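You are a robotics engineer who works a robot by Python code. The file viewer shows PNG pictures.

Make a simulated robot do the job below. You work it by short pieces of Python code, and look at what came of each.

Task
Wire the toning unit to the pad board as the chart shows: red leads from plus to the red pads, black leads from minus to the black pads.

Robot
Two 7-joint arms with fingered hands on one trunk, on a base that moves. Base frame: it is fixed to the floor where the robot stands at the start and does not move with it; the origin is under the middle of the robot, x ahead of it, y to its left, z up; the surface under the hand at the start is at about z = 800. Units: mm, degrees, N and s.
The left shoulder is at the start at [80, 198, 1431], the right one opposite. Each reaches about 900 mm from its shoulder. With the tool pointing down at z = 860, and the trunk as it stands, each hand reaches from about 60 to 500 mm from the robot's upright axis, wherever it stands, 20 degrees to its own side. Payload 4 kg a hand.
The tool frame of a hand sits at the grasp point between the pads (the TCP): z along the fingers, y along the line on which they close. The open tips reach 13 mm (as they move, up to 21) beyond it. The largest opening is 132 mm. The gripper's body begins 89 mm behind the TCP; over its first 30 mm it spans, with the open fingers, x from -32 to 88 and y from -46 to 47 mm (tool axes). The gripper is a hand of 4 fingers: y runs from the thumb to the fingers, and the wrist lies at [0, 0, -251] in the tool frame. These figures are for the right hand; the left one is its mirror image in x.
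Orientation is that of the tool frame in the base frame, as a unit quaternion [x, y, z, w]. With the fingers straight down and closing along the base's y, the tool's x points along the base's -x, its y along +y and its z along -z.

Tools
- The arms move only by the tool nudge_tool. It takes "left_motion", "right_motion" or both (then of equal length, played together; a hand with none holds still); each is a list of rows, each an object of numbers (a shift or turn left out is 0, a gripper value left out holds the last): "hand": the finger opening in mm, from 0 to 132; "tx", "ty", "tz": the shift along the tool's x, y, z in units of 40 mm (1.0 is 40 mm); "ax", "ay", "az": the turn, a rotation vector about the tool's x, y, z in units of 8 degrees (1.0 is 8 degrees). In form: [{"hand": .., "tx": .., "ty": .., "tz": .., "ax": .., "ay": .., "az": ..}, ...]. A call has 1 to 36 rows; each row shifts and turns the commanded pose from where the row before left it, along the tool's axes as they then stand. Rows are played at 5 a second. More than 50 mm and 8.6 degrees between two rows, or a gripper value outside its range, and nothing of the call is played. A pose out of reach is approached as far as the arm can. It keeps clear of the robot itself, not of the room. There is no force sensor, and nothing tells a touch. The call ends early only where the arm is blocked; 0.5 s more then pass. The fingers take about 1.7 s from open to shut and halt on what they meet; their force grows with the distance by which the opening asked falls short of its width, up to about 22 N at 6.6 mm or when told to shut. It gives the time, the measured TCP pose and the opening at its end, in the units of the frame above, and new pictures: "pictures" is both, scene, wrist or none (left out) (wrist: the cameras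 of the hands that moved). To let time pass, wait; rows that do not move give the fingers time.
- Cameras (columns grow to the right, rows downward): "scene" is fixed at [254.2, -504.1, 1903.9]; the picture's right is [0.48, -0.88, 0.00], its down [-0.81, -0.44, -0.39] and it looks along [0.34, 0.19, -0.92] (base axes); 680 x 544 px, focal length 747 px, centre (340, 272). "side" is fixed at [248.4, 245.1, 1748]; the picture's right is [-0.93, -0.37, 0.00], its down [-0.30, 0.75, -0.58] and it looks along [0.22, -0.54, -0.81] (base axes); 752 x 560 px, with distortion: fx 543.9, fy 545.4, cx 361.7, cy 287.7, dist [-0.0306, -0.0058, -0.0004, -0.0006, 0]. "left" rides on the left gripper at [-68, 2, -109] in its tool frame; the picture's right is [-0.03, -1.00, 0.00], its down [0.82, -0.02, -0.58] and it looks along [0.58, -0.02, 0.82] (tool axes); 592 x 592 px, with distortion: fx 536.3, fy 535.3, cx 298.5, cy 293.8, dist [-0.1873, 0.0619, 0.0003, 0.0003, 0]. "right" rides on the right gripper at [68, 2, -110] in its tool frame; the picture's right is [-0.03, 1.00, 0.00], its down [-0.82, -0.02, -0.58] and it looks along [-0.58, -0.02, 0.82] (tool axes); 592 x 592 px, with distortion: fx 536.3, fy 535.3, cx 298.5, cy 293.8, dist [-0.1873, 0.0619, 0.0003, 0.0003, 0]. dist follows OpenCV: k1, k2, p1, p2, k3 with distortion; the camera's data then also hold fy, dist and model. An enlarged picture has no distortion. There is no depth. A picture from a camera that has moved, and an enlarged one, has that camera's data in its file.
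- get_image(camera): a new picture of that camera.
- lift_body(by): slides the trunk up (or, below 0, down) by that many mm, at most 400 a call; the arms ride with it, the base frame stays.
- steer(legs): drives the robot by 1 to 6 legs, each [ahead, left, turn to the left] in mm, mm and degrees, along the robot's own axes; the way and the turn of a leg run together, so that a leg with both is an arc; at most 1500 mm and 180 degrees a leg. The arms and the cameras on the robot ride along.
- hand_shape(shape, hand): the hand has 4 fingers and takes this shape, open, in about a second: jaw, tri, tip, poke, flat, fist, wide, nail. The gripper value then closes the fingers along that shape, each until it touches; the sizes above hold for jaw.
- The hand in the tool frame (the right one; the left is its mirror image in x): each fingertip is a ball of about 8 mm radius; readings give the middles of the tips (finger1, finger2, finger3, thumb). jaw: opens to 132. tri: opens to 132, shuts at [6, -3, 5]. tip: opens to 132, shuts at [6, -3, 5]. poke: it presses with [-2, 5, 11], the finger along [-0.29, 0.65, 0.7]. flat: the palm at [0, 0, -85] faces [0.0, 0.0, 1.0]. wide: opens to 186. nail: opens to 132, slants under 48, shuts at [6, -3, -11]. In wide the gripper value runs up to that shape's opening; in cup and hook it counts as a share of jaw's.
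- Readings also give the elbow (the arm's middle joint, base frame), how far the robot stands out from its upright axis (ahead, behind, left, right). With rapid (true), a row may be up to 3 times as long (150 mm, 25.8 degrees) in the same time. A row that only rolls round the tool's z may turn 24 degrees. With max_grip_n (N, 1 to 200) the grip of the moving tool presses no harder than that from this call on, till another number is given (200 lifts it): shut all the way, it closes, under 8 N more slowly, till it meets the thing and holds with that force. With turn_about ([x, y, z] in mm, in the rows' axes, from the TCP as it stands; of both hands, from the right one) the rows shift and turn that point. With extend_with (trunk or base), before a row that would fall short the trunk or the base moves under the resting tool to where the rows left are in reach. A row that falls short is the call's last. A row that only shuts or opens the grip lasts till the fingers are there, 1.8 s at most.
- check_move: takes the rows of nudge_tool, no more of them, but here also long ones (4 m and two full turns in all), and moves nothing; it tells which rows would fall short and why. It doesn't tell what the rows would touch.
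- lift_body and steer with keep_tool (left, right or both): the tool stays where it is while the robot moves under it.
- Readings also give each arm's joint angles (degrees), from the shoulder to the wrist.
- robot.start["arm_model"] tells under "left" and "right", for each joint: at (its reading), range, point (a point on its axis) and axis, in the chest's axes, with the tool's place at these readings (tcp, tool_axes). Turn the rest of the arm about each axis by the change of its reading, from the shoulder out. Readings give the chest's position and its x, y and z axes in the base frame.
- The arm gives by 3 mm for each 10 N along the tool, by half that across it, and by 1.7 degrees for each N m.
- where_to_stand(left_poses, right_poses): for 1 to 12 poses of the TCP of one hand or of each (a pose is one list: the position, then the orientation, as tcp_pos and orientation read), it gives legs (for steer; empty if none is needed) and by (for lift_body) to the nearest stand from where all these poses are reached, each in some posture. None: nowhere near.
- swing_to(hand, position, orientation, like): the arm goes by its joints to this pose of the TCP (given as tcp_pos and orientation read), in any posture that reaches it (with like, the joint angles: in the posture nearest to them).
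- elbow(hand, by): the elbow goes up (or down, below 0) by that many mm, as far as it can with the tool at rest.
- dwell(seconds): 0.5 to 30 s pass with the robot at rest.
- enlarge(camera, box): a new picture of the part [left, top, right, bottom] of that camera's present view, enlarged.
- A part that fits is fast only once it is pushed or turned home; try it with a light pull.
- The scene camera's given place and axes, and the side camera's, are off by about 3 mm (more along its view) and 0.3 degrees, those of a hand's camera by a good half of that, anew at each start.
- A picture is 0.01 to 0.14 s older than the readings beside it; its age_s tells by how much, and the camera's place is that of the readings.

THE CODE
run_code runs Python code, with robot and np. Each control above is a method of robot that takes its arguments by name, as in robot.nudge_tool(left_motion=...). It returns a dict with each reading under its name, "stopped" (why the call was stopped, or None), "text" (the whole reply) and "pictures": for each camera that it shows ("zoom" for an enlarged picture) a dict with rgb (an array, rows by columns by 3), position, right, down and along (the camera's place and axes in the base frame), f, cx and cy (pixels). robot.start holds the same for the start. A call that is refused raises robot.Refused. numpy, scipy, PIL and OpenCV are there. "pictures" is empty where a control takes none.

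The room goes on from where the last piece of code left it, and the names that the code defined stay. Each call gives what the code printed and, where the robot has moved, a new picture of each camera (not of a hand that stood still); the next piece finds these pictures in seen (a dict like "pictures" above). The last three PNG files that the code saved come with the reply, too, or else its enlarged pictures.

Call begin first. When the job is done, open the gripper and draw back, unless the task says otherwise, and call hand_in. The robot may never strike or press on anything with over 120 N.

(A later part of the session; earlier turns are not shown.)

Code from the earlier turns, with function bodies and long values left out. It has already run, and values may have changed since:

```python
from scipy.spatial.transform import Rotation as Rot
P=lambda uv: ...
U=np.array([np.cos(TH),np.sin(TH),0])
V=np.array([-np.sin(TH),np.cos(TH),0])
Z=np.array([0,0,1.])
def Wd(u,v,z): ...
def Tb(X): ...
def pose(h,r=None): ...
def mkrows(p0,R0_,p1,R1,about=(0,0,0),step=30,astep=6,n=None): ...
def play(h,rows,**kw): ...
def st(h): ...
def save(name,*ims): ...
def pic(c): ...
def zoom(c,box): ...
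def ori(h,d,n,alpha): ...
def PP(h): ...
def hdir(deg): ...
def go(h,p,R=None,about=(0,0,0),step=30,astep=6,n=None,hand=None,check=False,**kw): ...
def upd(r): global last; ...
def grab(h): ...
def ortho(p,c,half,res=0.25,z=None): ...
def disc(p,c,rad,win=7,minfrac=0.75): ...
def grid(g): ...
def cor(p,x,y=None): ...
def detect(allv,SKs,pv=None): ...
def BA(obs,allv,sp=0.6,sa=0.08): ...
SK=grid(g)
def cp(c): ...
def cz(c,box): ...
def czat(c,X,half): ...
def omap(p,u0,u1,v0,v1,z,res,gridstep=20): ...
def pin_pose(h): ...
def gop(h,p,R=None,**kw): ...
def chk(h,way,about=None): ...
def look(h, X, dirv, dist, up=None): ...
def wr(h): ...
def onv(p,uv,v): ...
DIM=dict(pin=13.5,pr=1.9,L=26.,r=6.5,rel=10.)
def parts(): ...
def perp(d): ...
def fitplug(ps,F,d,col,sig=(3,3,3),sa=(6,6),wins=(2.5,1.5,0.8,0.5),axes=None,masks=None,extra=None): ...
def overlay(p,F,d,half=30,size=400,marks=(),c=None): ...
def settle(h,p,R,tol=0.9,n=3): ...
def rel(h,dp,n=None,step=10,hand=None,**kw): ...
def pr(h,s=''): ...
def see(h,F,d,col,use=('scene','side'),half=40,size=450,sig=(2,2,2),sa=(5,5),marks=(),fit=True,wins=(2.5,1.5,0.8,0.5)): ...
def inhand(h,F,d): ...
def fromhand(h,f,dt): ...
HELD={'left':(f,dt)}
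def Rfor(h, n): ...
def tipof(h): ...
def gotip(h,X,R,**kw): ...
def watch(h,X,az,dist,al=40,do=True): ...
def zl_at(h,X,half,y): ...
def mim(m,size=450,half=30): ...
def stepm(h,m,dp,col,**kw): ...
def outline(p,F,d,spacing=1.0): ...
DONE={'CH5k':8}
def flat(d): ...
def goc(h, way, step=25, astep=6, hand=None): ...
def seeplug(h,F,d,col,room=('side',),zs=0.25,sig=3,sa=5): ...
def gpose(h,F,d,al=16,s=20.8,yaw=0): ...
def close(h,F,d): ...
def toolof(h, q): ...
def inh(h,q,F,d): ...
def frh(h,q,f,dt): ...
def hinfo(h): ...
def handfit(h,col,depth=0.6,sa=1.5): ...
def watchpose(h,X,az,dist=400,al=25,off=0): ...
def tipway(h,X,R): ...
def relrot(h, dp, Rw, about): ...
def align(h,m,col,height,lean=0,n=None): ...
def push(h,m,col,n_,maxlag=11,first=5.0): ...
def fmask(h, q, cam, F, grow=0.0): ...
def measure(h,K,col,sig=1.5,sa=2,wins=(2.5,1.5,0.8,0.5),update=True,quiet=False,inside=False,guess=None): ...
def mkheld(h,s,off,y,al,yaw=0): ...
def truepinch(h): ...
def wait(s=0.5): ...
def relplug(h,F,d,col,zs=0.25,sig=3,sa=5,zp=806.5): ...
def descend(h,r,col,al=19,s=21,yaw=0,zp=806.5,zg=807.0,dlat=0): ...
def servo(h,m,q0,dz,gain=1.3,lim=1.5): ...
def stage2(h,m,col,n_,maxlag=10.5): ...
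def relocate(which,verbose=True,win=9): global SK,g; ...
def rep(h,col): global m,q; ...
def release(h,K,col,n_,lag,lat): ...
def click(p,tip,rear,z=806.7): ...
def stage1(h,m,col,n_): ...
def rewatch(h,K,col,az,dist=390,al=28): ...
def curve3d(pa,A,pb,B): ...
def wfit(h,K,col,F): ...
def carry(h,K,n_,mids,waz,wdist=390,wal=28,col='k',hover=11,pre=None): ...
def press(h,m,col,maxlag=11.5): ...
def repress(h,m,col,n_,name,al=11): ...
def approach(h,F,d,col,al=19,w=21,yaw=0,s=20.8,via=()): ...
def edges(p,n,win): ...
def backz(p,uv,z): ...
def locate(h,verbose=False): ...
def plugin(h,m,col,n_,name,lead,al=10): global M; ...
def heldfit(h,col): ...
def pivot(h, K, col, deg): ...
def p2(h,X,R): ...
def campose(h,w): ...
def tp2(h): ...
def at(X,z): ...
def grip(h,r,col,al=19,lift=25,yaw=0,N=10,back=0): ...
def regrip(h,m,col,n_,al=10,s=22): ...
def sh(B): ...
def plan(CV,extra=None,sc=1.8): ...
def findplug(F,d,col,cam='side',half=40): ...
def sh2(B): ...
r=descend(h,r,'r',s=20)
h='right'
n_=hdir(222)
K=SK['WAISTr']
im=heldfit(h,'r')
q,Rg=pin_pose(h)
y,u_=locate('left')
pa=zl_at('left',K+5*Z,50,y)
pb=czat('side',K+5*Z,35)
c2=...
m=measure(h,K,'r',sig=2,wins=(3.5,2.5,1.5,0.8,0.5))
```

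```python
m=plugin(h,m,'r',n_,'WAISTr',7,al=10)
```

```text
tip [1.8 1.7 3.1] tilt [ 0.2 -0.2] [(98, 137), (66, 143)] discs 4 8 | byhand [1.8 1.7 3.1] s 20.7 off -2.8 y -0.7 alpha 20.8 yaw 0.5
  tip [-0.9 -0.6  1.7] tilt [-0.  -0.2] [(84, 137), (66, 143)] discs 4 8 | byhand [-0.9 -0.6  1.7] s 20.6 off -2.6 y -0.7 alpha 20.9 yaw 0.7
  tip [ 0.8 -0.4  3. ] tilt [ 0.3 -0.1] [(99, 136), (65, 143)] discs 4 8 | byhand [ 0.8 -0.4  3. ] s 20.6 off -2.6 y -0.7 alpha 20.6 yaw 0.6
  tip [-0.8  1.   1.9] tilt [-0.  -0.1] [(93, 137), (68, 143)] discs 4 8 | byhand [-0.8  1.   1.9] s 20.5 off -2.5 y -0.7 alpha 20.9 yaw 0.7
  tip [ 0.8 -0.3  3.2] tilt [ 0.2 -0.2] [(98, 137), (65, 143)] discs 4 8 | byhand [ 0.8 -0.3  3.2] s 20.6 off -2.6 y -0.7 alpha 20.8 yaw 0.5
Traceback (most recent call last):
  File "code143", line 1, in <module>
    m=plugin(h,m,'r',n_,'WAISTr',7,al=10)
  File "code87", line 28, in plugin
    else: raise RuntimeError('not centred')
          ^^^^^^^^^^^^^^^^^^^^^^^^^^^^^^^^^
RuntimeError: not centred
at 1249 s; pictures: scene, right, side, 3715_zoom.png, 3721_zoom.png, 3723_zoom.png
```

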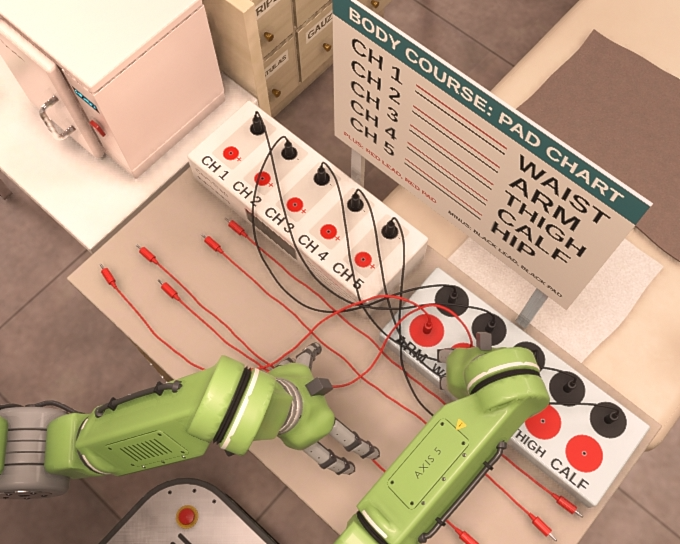

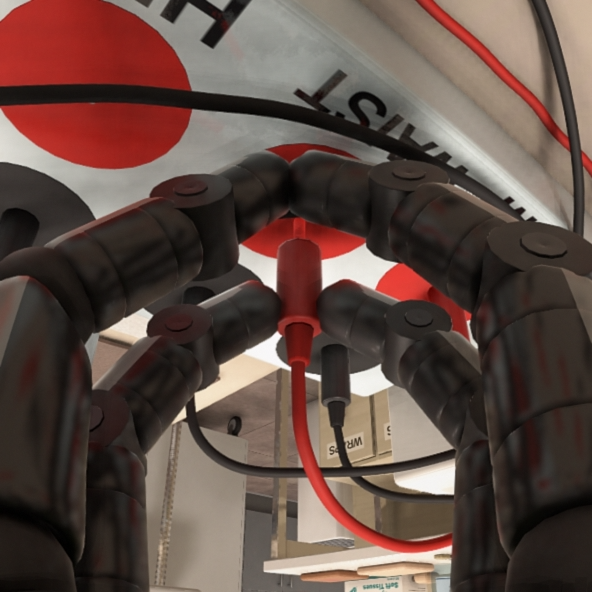

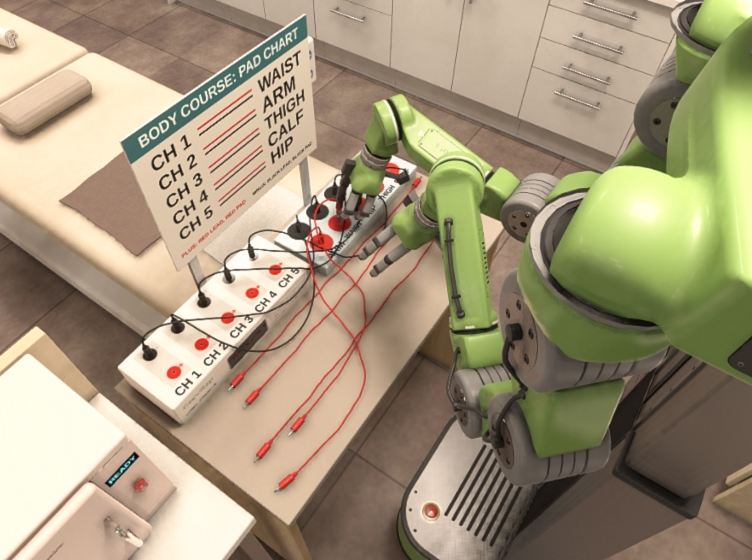

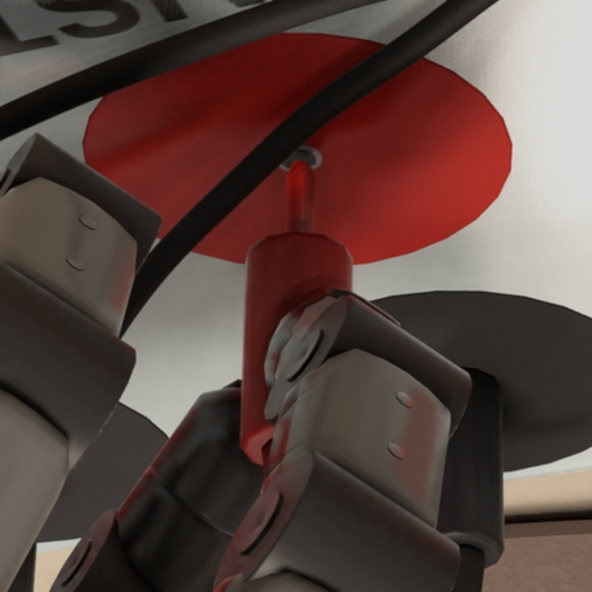

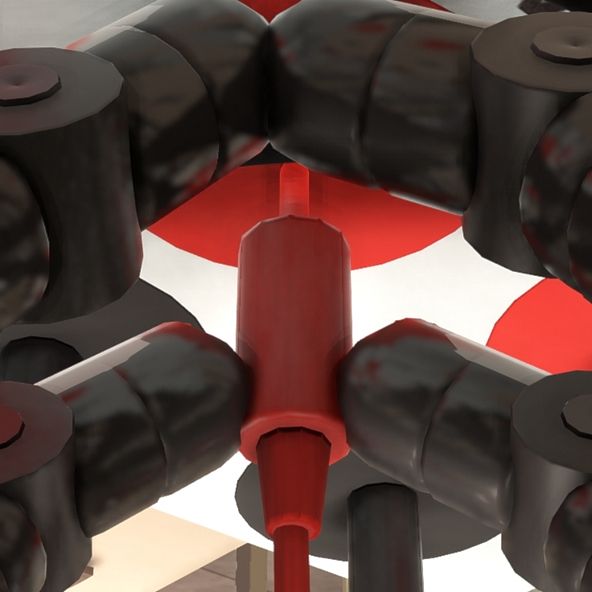

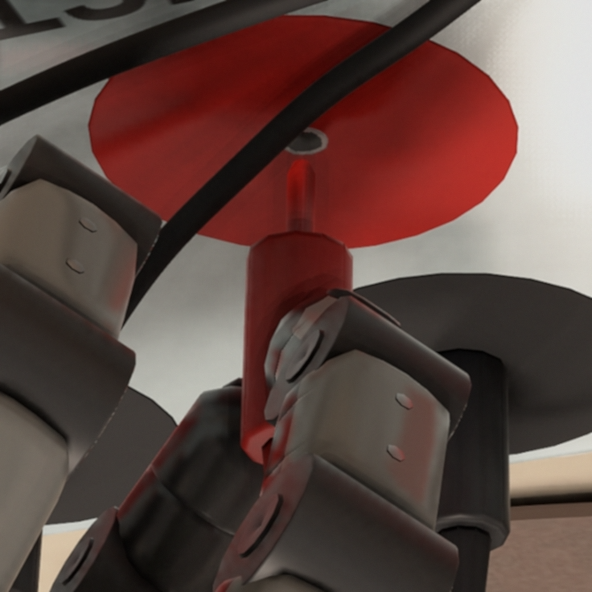

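```python
def align(h,m,col,height,lean=0,n=None):
    f,dt=HELD[h];want=-Z
    ax=np.cross(m['d'],want);ax=ax if np.linalg.norm(ax)>np.radians(0.8) else ax*0
    dp=height*Z-m['e']
    if np.linalg.norm(dp)<2.0: dp=dp*0.55
    relrot(h,dp,Rot.from_rotvec(ax).as_matrix(),PP(h)+f+dt*DIM['pin']);upd(robot.dwell(seconds=0.5))
    return measure(h,m['K'],col)
m=measure(h,K,'r')
m=plugin(h,m,'r',n_,'WAISTr',7,al=10)
```

```text
tip [ 0.8 -0.3  3.2] tilt [ 0.2 -0.2] [(101, 137), (62, 143)] discs 4 8 | byhand [ 0.8 -0.3  3.2] s 20.6 off -2.6 y -0.7 alpha 20.9 yaw 0.5
  tip [ 0.3 -0.7  2.3] tilt [-0.  -0.1] [(93, 137), (64, 144)] discs 3 8 | byhand [ 0.3 -0.7  2.3] s 20.5 off -2.5 y -0.7 alpha 20.8 yaw 0.7
  tip [ 0.3 -0.7  2.4] tilt [-0.1 -0.2] [(92, 137), (67, 144)] discs 3 8 | byhand [ 0.3 -0.7  2.4] s 20.5 off -2.5 y -0.7 alpha 20.9 yaw 0.7
  tip [-0.2  0.9  2.4] tilt [ 0.1 -0.2] [(94, 137), (64, 143)] discs 4 7 | byhand [-0.2  0.9  2.4] s 20.5 off -2.5 y -0.7 alpha 20.8 yaw 0.6
  tip [-0.1  0.9  2.4] tilt [ 0.1 -0.2] [(93, 137), (67, 143)] discs 4 8 | byhand [-0.1  0.9  2.4] s 20.5 off -2.5 y -0.7 alpha 20.9 yaw 0.6
  tip [-0.8 -0.9  2.6] tilt [ 0.  -0.2] [(87, 137), (65, 144)] discs 4 8 | byhand [-0.8 -0.9  2.6] s 20.5 off -2.5 y -0.7 alpha 20.9 yaw 0.6
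Traceback (most recent call last):
  File "code144", line 9, in <module>
    m=plugin(h,m,'r',n_,'WAISTr',7,al=10)
  File "code87", line 28, in plugin
    else: raise RuntimeError('not centred')
          ^^^^^^^^^^^^^^^^^^^^^^^^^^^^^^^^^
RuntimeError: not centred
at 1254 s; pictures: scene, side, 3762_zoom.png, 3768_zoom.png, 3770_zoom.png
```

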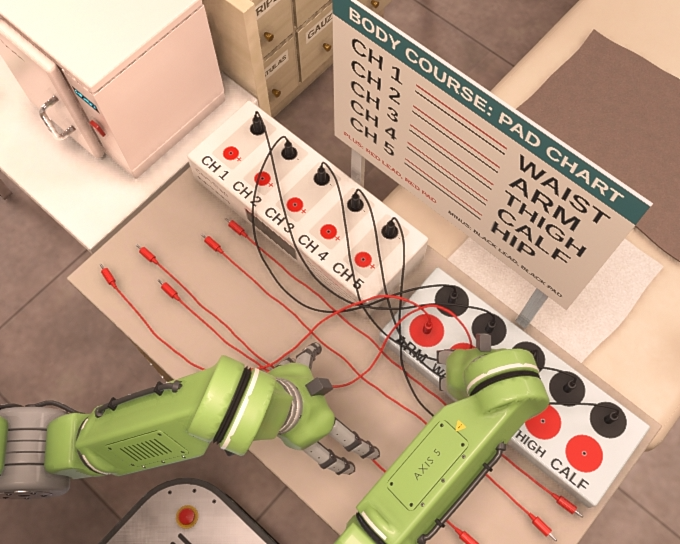

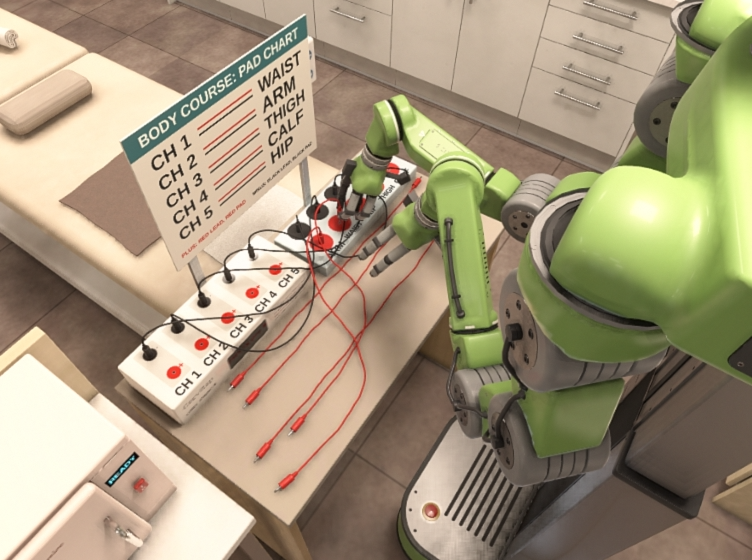

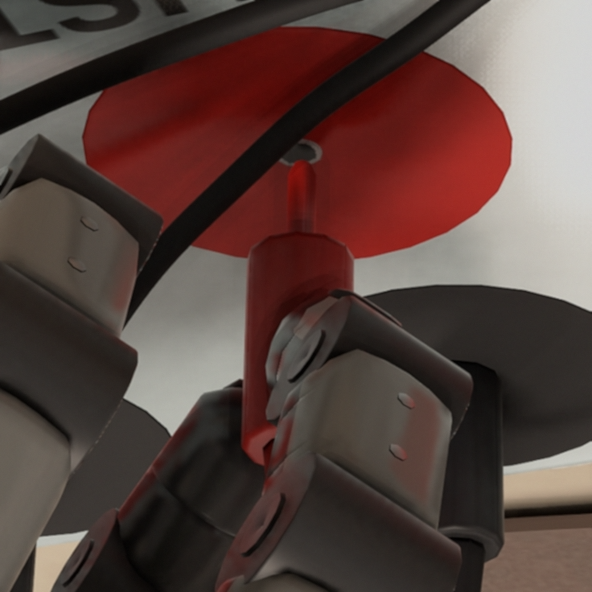

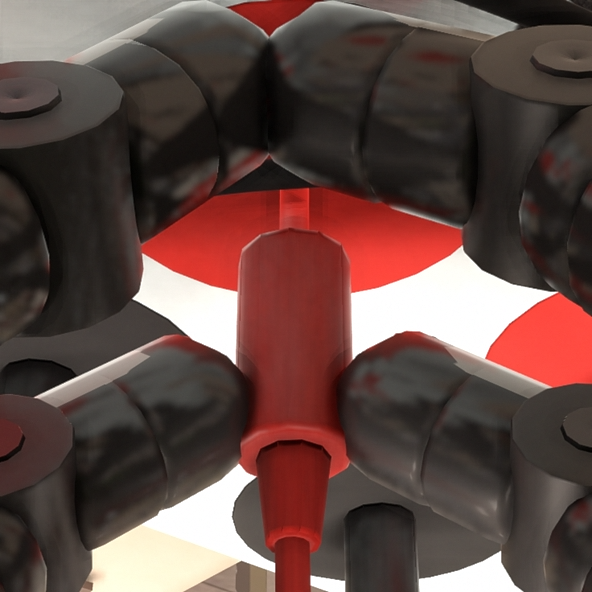

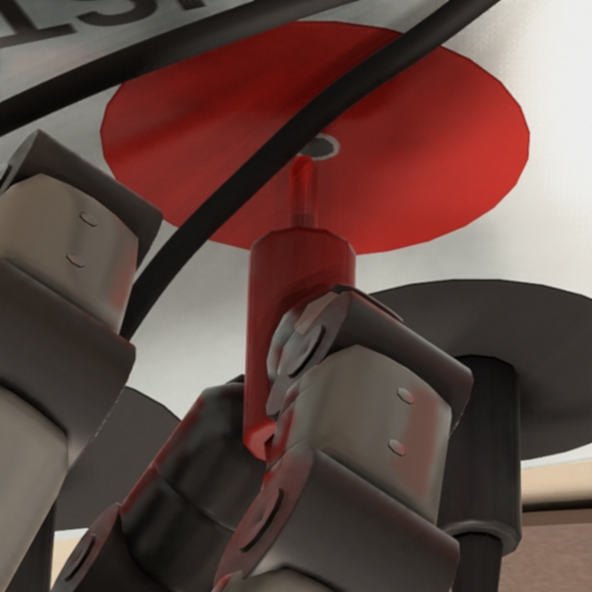

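```python
def plugin(h,m,col,n_,name,lead,al=10):
    global M
    for i in range(8):
        m=align(h,m,col,2.5)
        if np.linalg.norm(m['e'][:2])<(0.6 if i<2 else 0.8 if i<4 else 0.95) and m['e'][2]<3.8:break
    else: raise RuntimeError('not centred')
    im=mim(m,350,25);save('a.png',im)
    M=m=stage1(h,m,col,n_)
    M=m=regrip(h,m,col,n_,al)
    M=m=press(h,m,col)
    M=m=release(h,m['K'],col,n_,m['lag'],m['lat'])
    save('a.png',im,mim(m,350,30));relocate('unit' if name.startswith('CH') else 'board')
    DONE[name]=(lead,round(float(m['e'][2]),1))
    return m
m=measure(h,K,'r')
m=plugin(h,m,'r',n_,'WAISTr',7,al=10)
```

```text
tip [-0.7 -0.9  2.6] tilt [ 0.  -0.2] [(91, 137), (67, 144)] discs 4 8 | byhand [-0.7 -0.9  2.6] s 20.6 off -2.6 y -0.7 alpha 20.9 yaw 0.7
  tip [0.3 0.1 2.8] tilt [ 0.1 -0.2] [(96, 137), (64, 144)] discs 4 7 | byhand [0.3 0.1 2.8] s 20.6 off -2.7 y -0.7 alpha 20.8 yaw 0.6
  s1 depth -3.2 lag -0.2 [-0.5  0.3];  s1 depth -6.1 lag -0.1 [0.3 0.2];  s1 depth -7.5 lag 1.5 [0.4 0.5];
  tip [-0.1 -0.1 -7. ] tilt [-1.3 -1.7] [(46, 105), (26, 108)] discs 3 8 | byhand [ 0.5  0.6 -7.5] s 20.6 off -2.7 y -0.7 alpha 20.8 yaw 0.6
  regrip: tilt free [ 0.1 -0.3] gripped [1.8 1.8] now [-0.5  0.4] depth -6.7 [(57, 100), (62, 111)]
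  lag/hand/depth/tilt 2.2/-7.4/-6.9/1.1 4.3/-8.4/-7.5/1.4 5.2/-9.4/-8.4/0.6 6.5/-10.1/-8.9/0.4 7.8/-10.5/-9.1/1.3 6.7/-13.2/-12.1/0.7 7.2/-14.3/-13.1/0.5 8.4/-14.7/-13.0/0.2 9.6/-15.1/-13.0/0.6
  tip [  0.1  -0.  -13.2] tilt [0.4 0. ] [(62, 99), (14, 103)] discs 5 6 | byhand [-16.2 -13.4  -2.2] s 22.0 off -0.0 y 0.0 alpha 10.0 yaw 0.0
  board moved [0.02, 0.02, -0.0] n 16 rms 0.02
at 1281 s; pictures: scene, right, side, a.png
```

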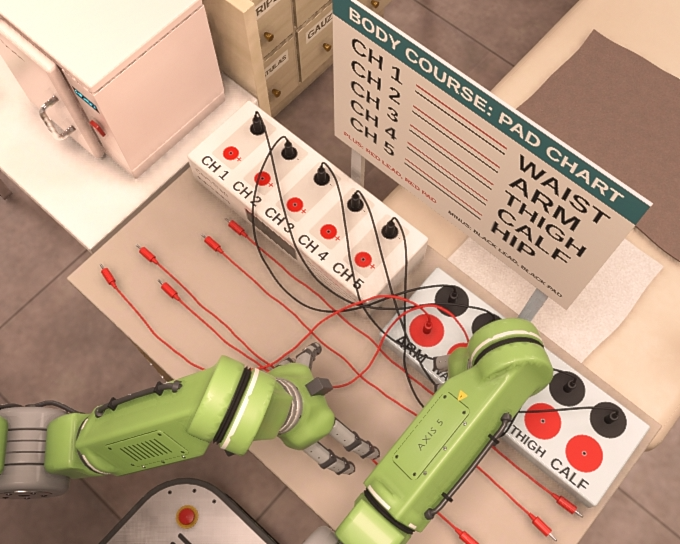

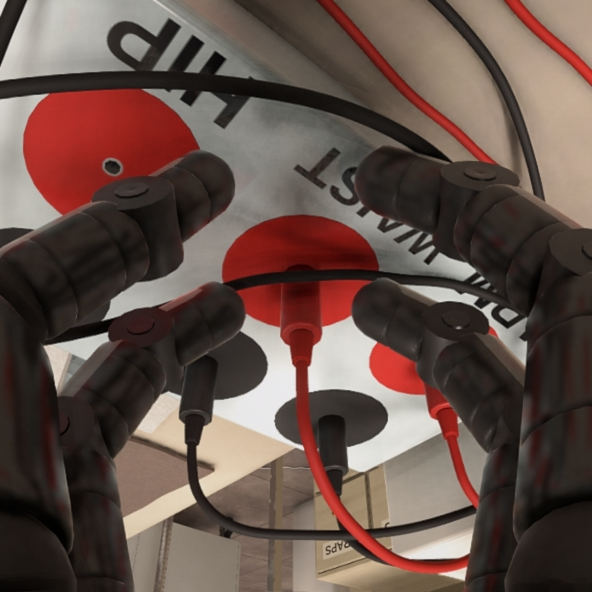

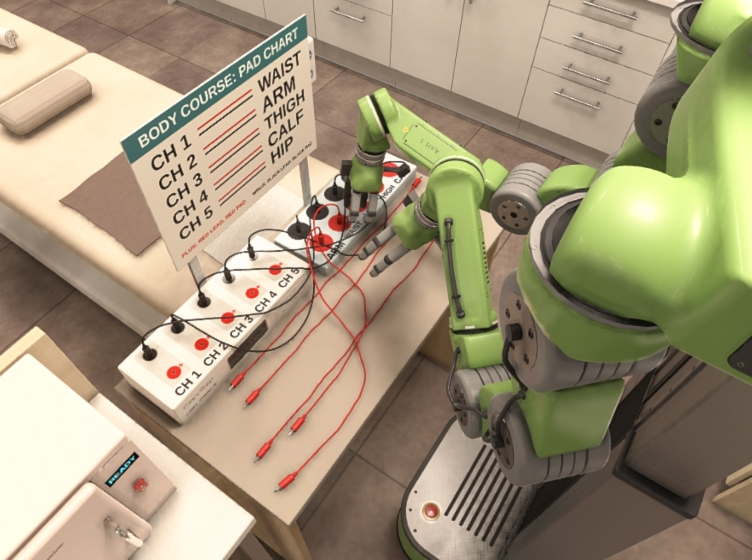

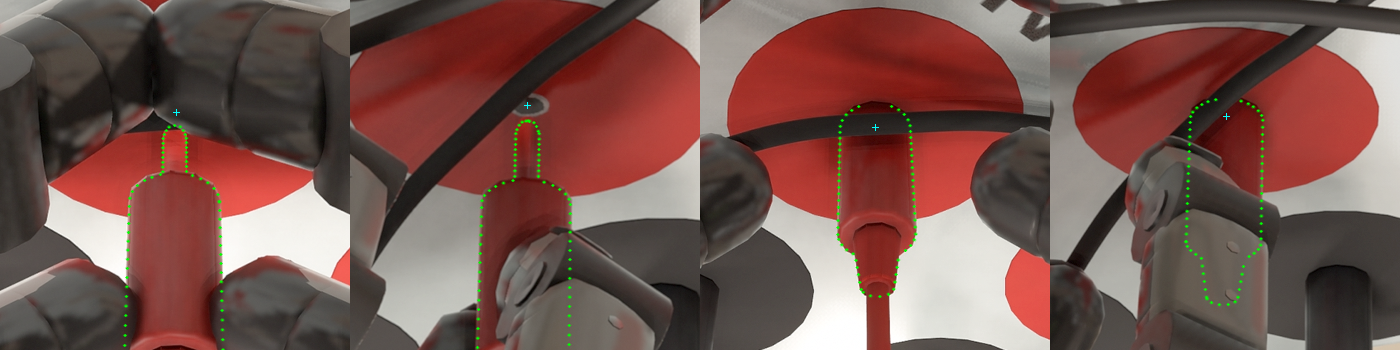

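```python
rel(h,30*n_+65*Z,step=15)
goc('right',[(Wd(620,-520,985),ori('right',-Z,hdir(215),22))],hand=132)
goc('left',[(Wd(540,-200,1000),ori('left',-Z,hdir(150),22)),(Wd(580,-20,990),ori('left',-Z,hdir(125),5))])
h='left';n_=hdir(147)
F,d,im=findplug(Wd(596,69,806.7),V,'r',cam='scene')
r=approach(h,F,d,'r')
save('a.png',im,r['im'],cp(h))
```

```text
found [597.7  71.8 806.7] az 89.6 [(63, 142)]
  plug [596.   71.3 806.5] az 89.0 s 20.9 lat -0.5 h 37.7 [(119, 138)]
at 1294 s; pictures: scene, right, left, side, a.png
```

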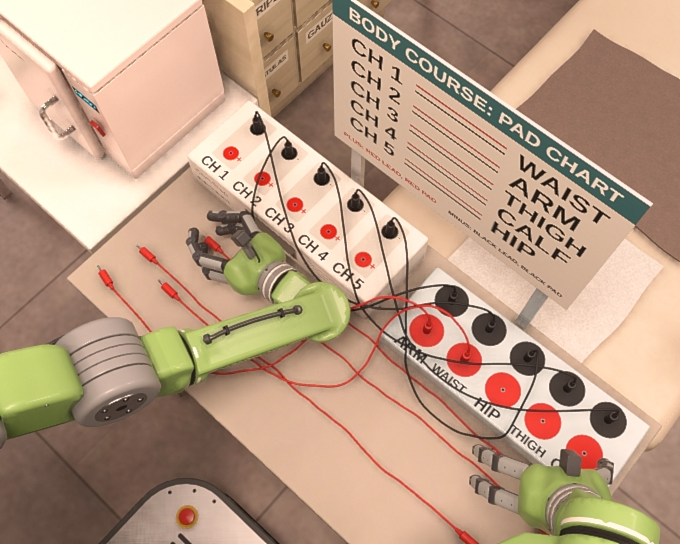

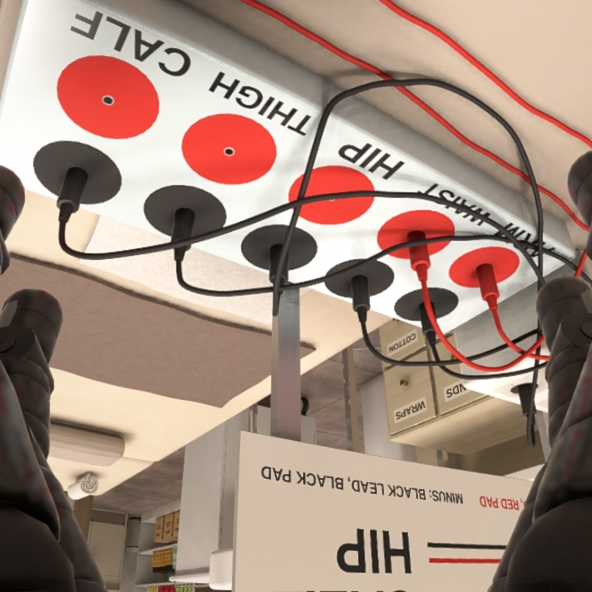

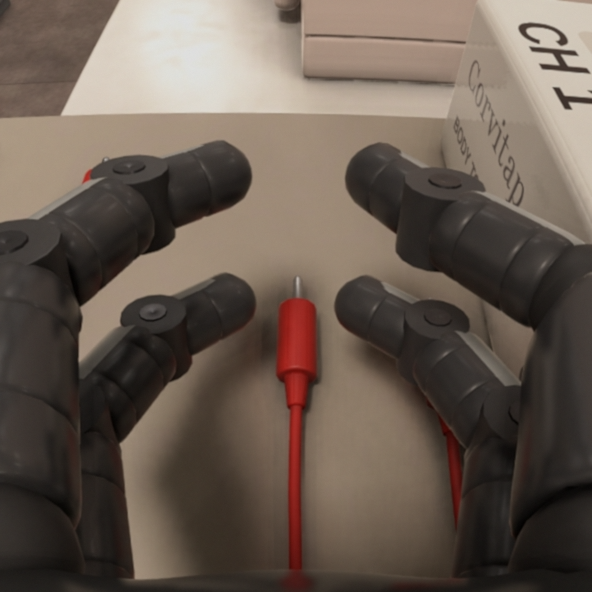

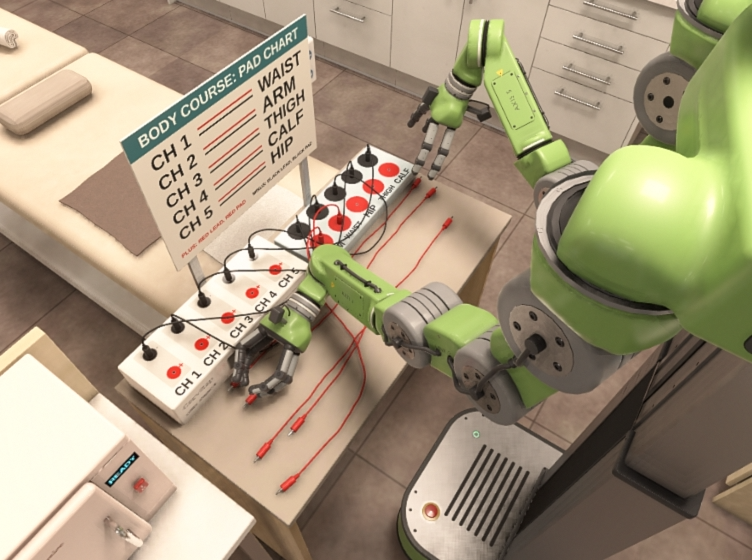

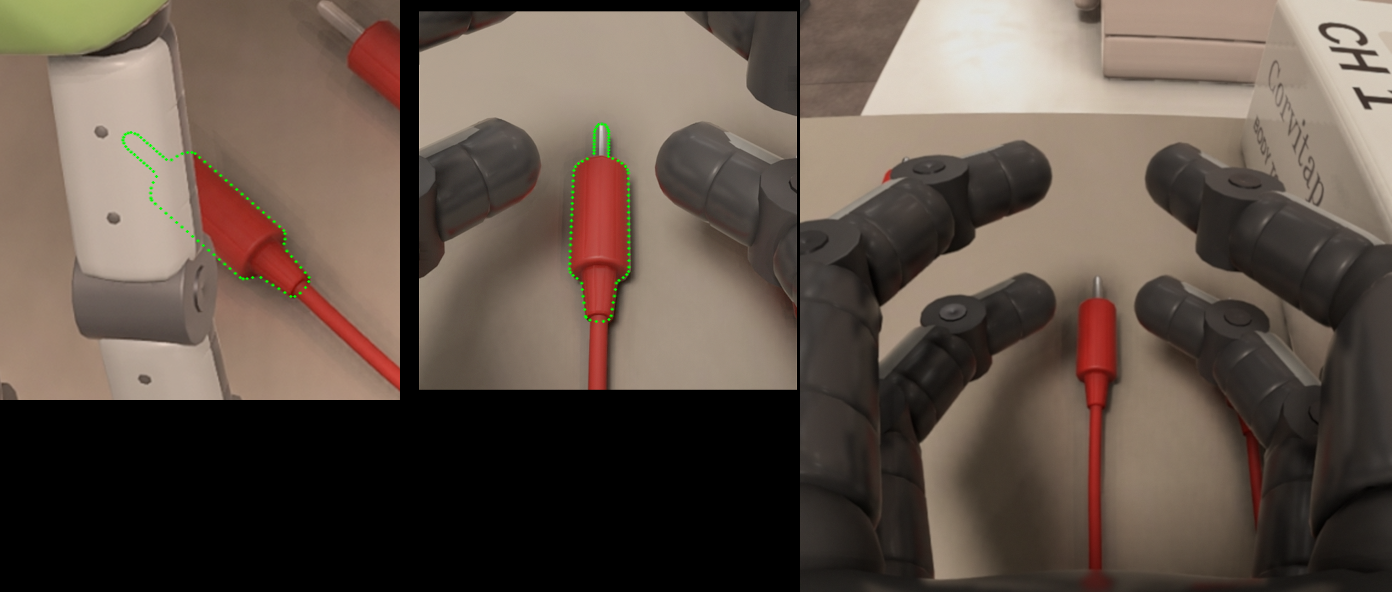

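```python
r=descend(h,r,'r',s=20.5,yaw=-10);im=grip(h,r,'r',N=8)
K=SK['CH5r']
q,Rg=pin_pose(h)
goc(h,[(q+45*Z-25*flat(Rg@HELD[h][1])-10*U,Rg),(Wd(590,-10,945),Rfor(h,hdir(120))),(Wd(630,-90,975),Rfor(h,hdir(140))),tipway(h,K+65*Z+30*n_,Rfor(h,n_))],step=20,astep=5)
goc('right',[watchpose('right',K+15*Z,205,390,al=25)],hand=132);wait()
save('a.png',im,czat('right',K+15*Z,100),cp('left'))
```

```text
plug [597.2  72.1 806.7] az 89.2 s 19.7 lat 0.5 h 16.6 [(117, 136)]
  plug [596.   72.6 806.5] az 89.2 s 20.5 lat -0.5 h 6.8 [(129, 136)]
  held s 21.0 off -2.3 y 1.7 alpha 20.3 yaw 2.8 [(112, 135)] [[17.8, 12.7, 6.1], [18.4, -12.0, 6.0]]
at 1313 s; pictures: scene, right, left, side, a.png
```

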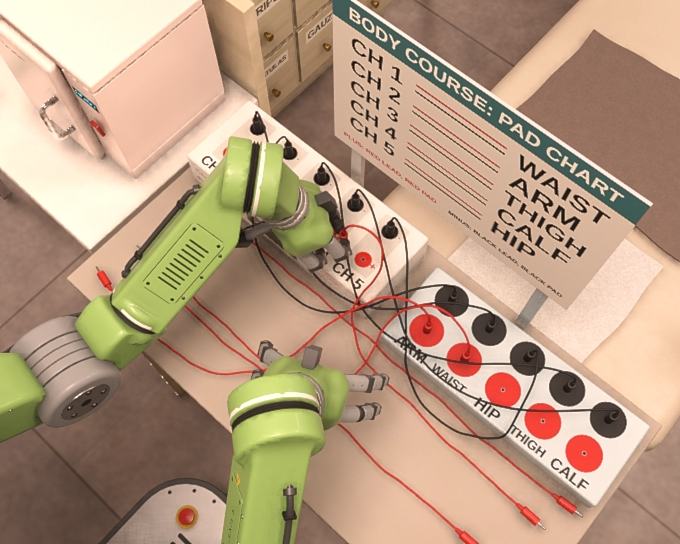

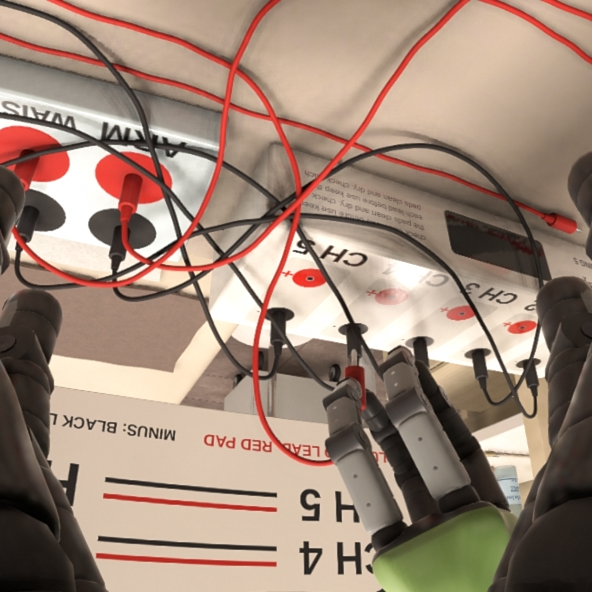

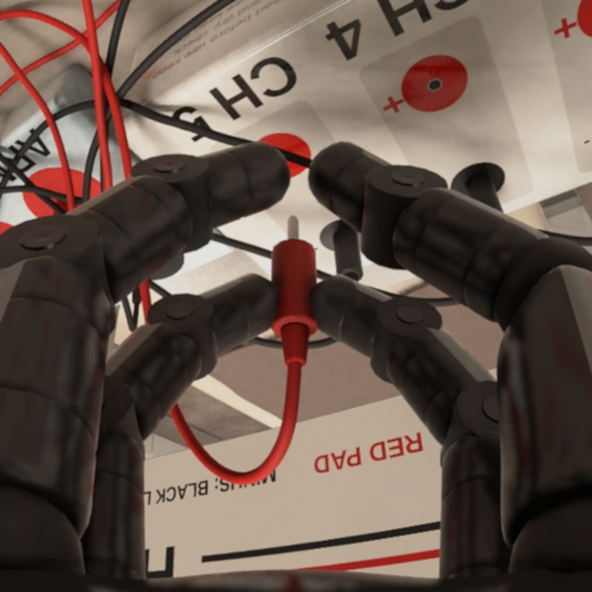

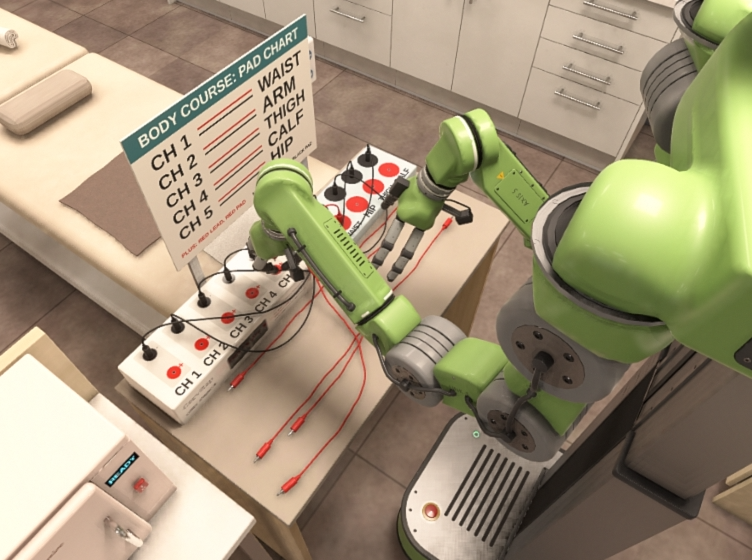

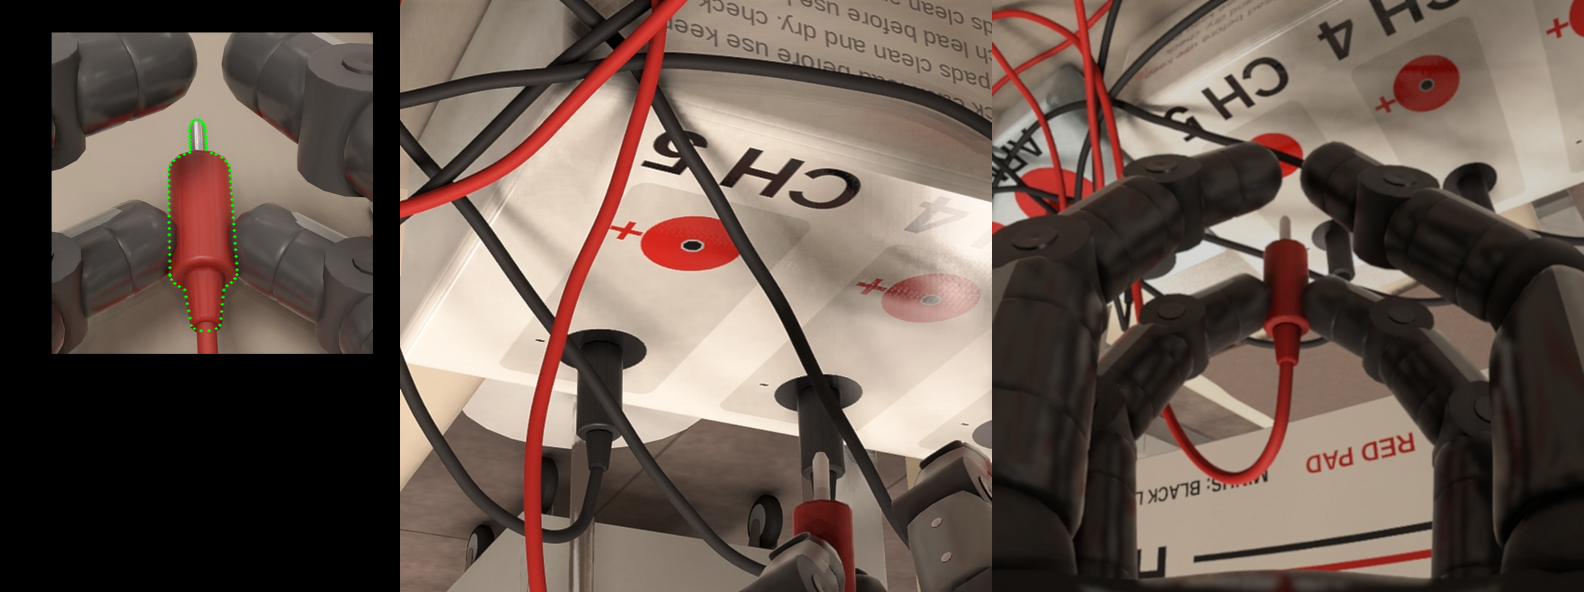

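```python
relocate('unit');K=SK['CH5r']
goc(h,[tipway(h,K+52*Z,Rfor(h,n_)),tipway(h,K+25*Z,Rfor(h,n_)),tipway(h,K+12*Z,Rfor(h,n_))],step=8);wait()
m=measure(h,K,'r',sig=2,wins=(3.5,2.5,1.5,0.8,0.5))
save('a.png',mim(m,400,30))
```

```text
unit moved [0.02, -0.0, -0.0] n 24 rms 0.02
  tip [ 1.5 -0.4 13. ] tilt [-0.5  1.4] [(101, 135), (70, 143)] discs 3 12 | byhand [ 1.5 -0.4 13. ] s 20.2 off -2.3 y 1.2 alpha 21.6 yaw 1.6
at 1317 s; pictures: scene, left, side, a.png
```

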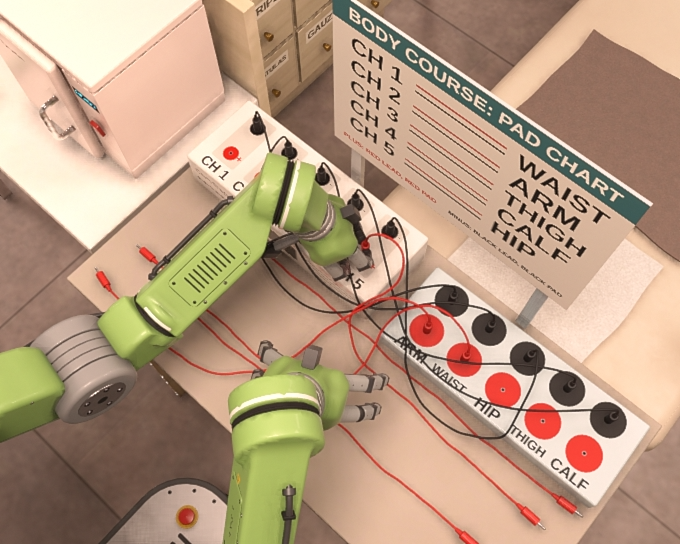

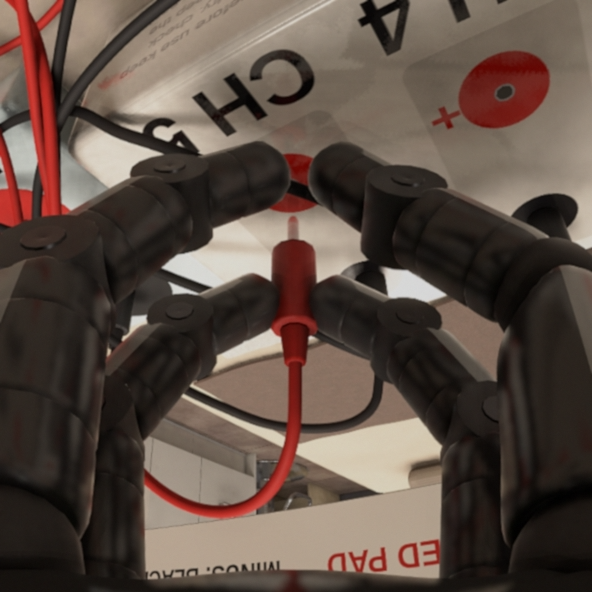

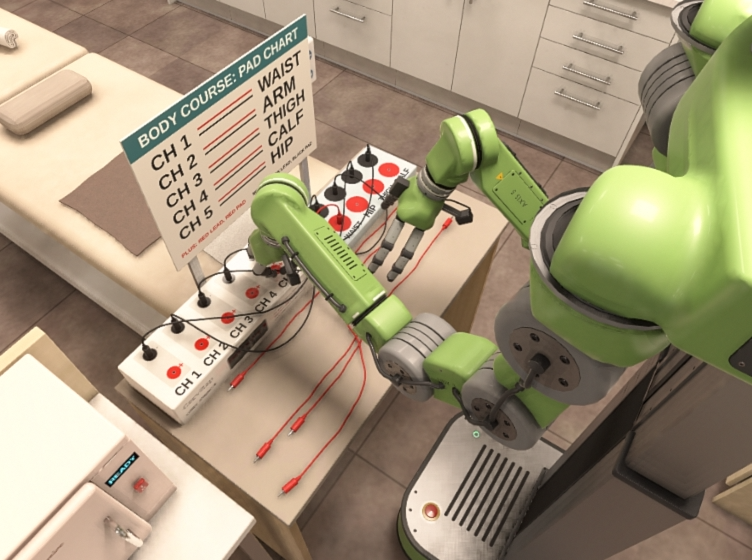

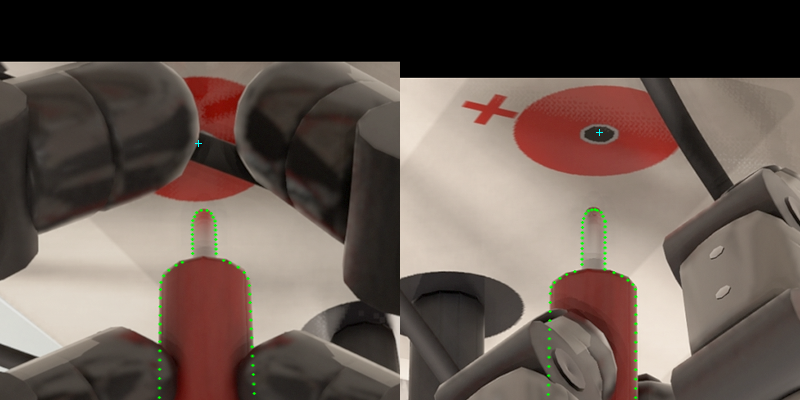

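```python
m=plugin(h,m,'r',n_,'CH5r',3,al=11)
```

```text
tip [ 1.2 -0.6  3. ] tilt [-0.3 -0. ] [(92, 136), (62, 143)] discs 3 11 | byhand [ 1.2 -0.6  3. ] s 20.2 off -2.3 y 1.2 alpha 21.7 yaw 1.7
  tip [0.1 0.4 3.2] tilt [-0.3  0. ] [(90, 136), (64, 142)] discs 3 11 | byhand [0.1 0.4 3.2] s 20.2 off -2.3 y 1.2 alpha 21.7 yaw 1.6
  s1 depth -2.3 lag 0.7 [-0.7  0.1];  s1 depth -4.1 lag 1.9 [-0.7  0.2];  s1 depth -7.6 lag 1.4 [-0.3 -0.1];
  tip [-0.  -0.  -6.9] tilt [0.4 0.1] [(62, 107), (36, 110)] discs 2 10 | byhand [-0.1 -0.1 -7.6] s 20.2 off -2.3 y 1.2 alpha 21.7 yaw 1.6
  regrip: tilt free [2.3 0. ] gripped [1.6 1.5] now [2.1 1.3] depth -5.2 [(70, 100), (81, 114)]
  lag/hand/depth/tilt 2.6/-5.6/-5.2/1.7 3.6/-7.6/-6.9/0.8 4.4/-8.8/-7.7/1.1 5.8/-9.4/-8.2/1.8 7.0/-10.2/-8.9/0.8 8.2/-10.6/-9.2/0.7 6.0/-14.4/-13.1/1.4 7.6/-14.8/-13.2/0.7 9.0/-15.0/-13.2/0.6
  tip [  0.1  -0.  -13.2] tilt [ 0.3 -0.2] [(74, 99), (12, 102)] discs 4 11 | byhand [-20.5  11.4  -1.4] s 22.0 off 0.0 y 0.0 alpha 11.0 yaw 0.0
  unit moved [-0.0, 0.01, 0.01] n 20 rms 0.03
at 1348 s; pictures: scene, left, side, a.png
```

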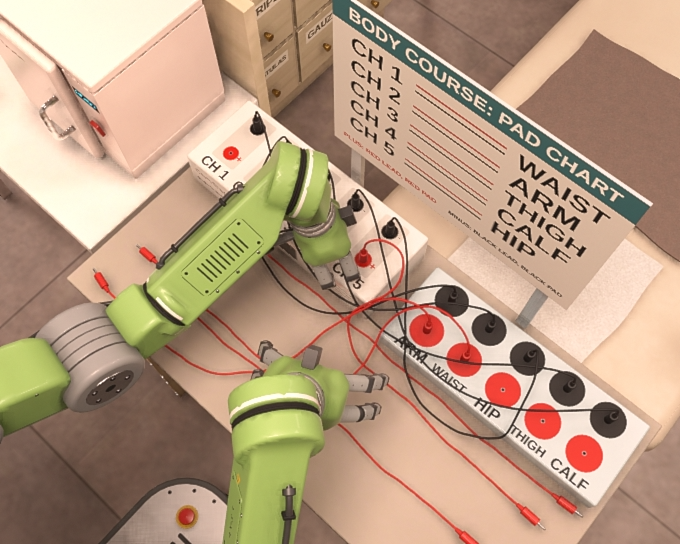

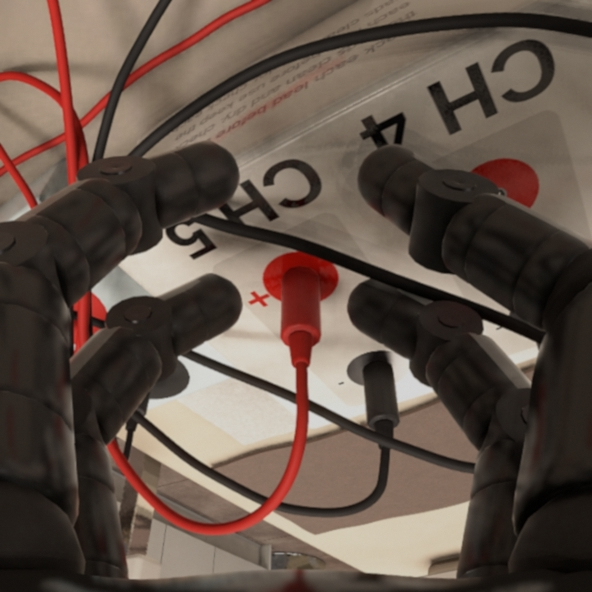

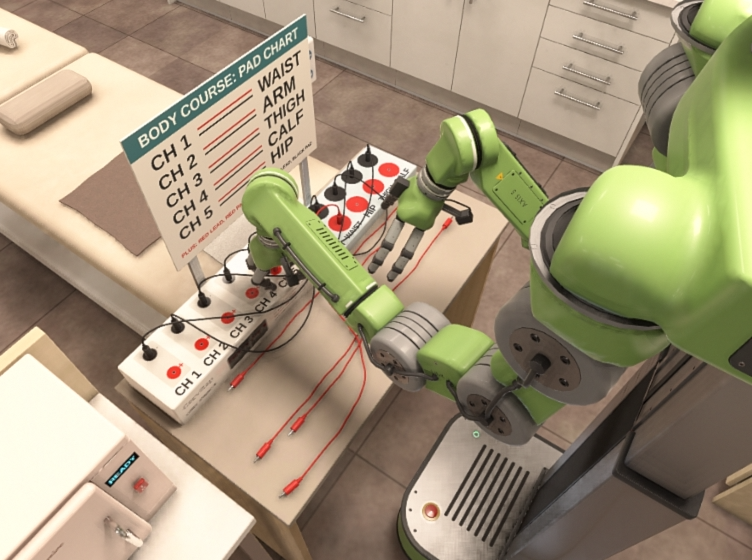

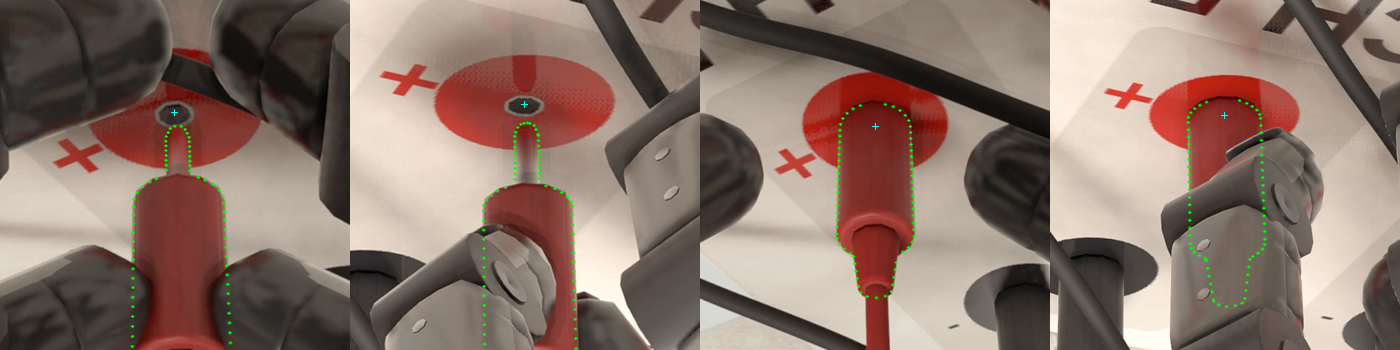

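```python
rel(h,50*Z,step=12);rel(h,30*n_+20*Z,step=20)
goc('left',[(Wd(600,20,1000),ori('left',-Z,hdir(150),22))])
goc('right',[(Wd(600,-600,980),ori('right',-Z,hdir(215),22))],hand=132);wait()
ps=cp('scene');pa=czat('side',Wd(500,70,806),80);pb=czat('side',Wd(590,-560,806),60)
save('a.png',omap(pa,390,670,-60,190,806,0.5,20),omap(pb,480,680,-650,-450,806,0.4,20))
```

```text
at 1356 s; pictures: scene, right, left, side, a.png
```

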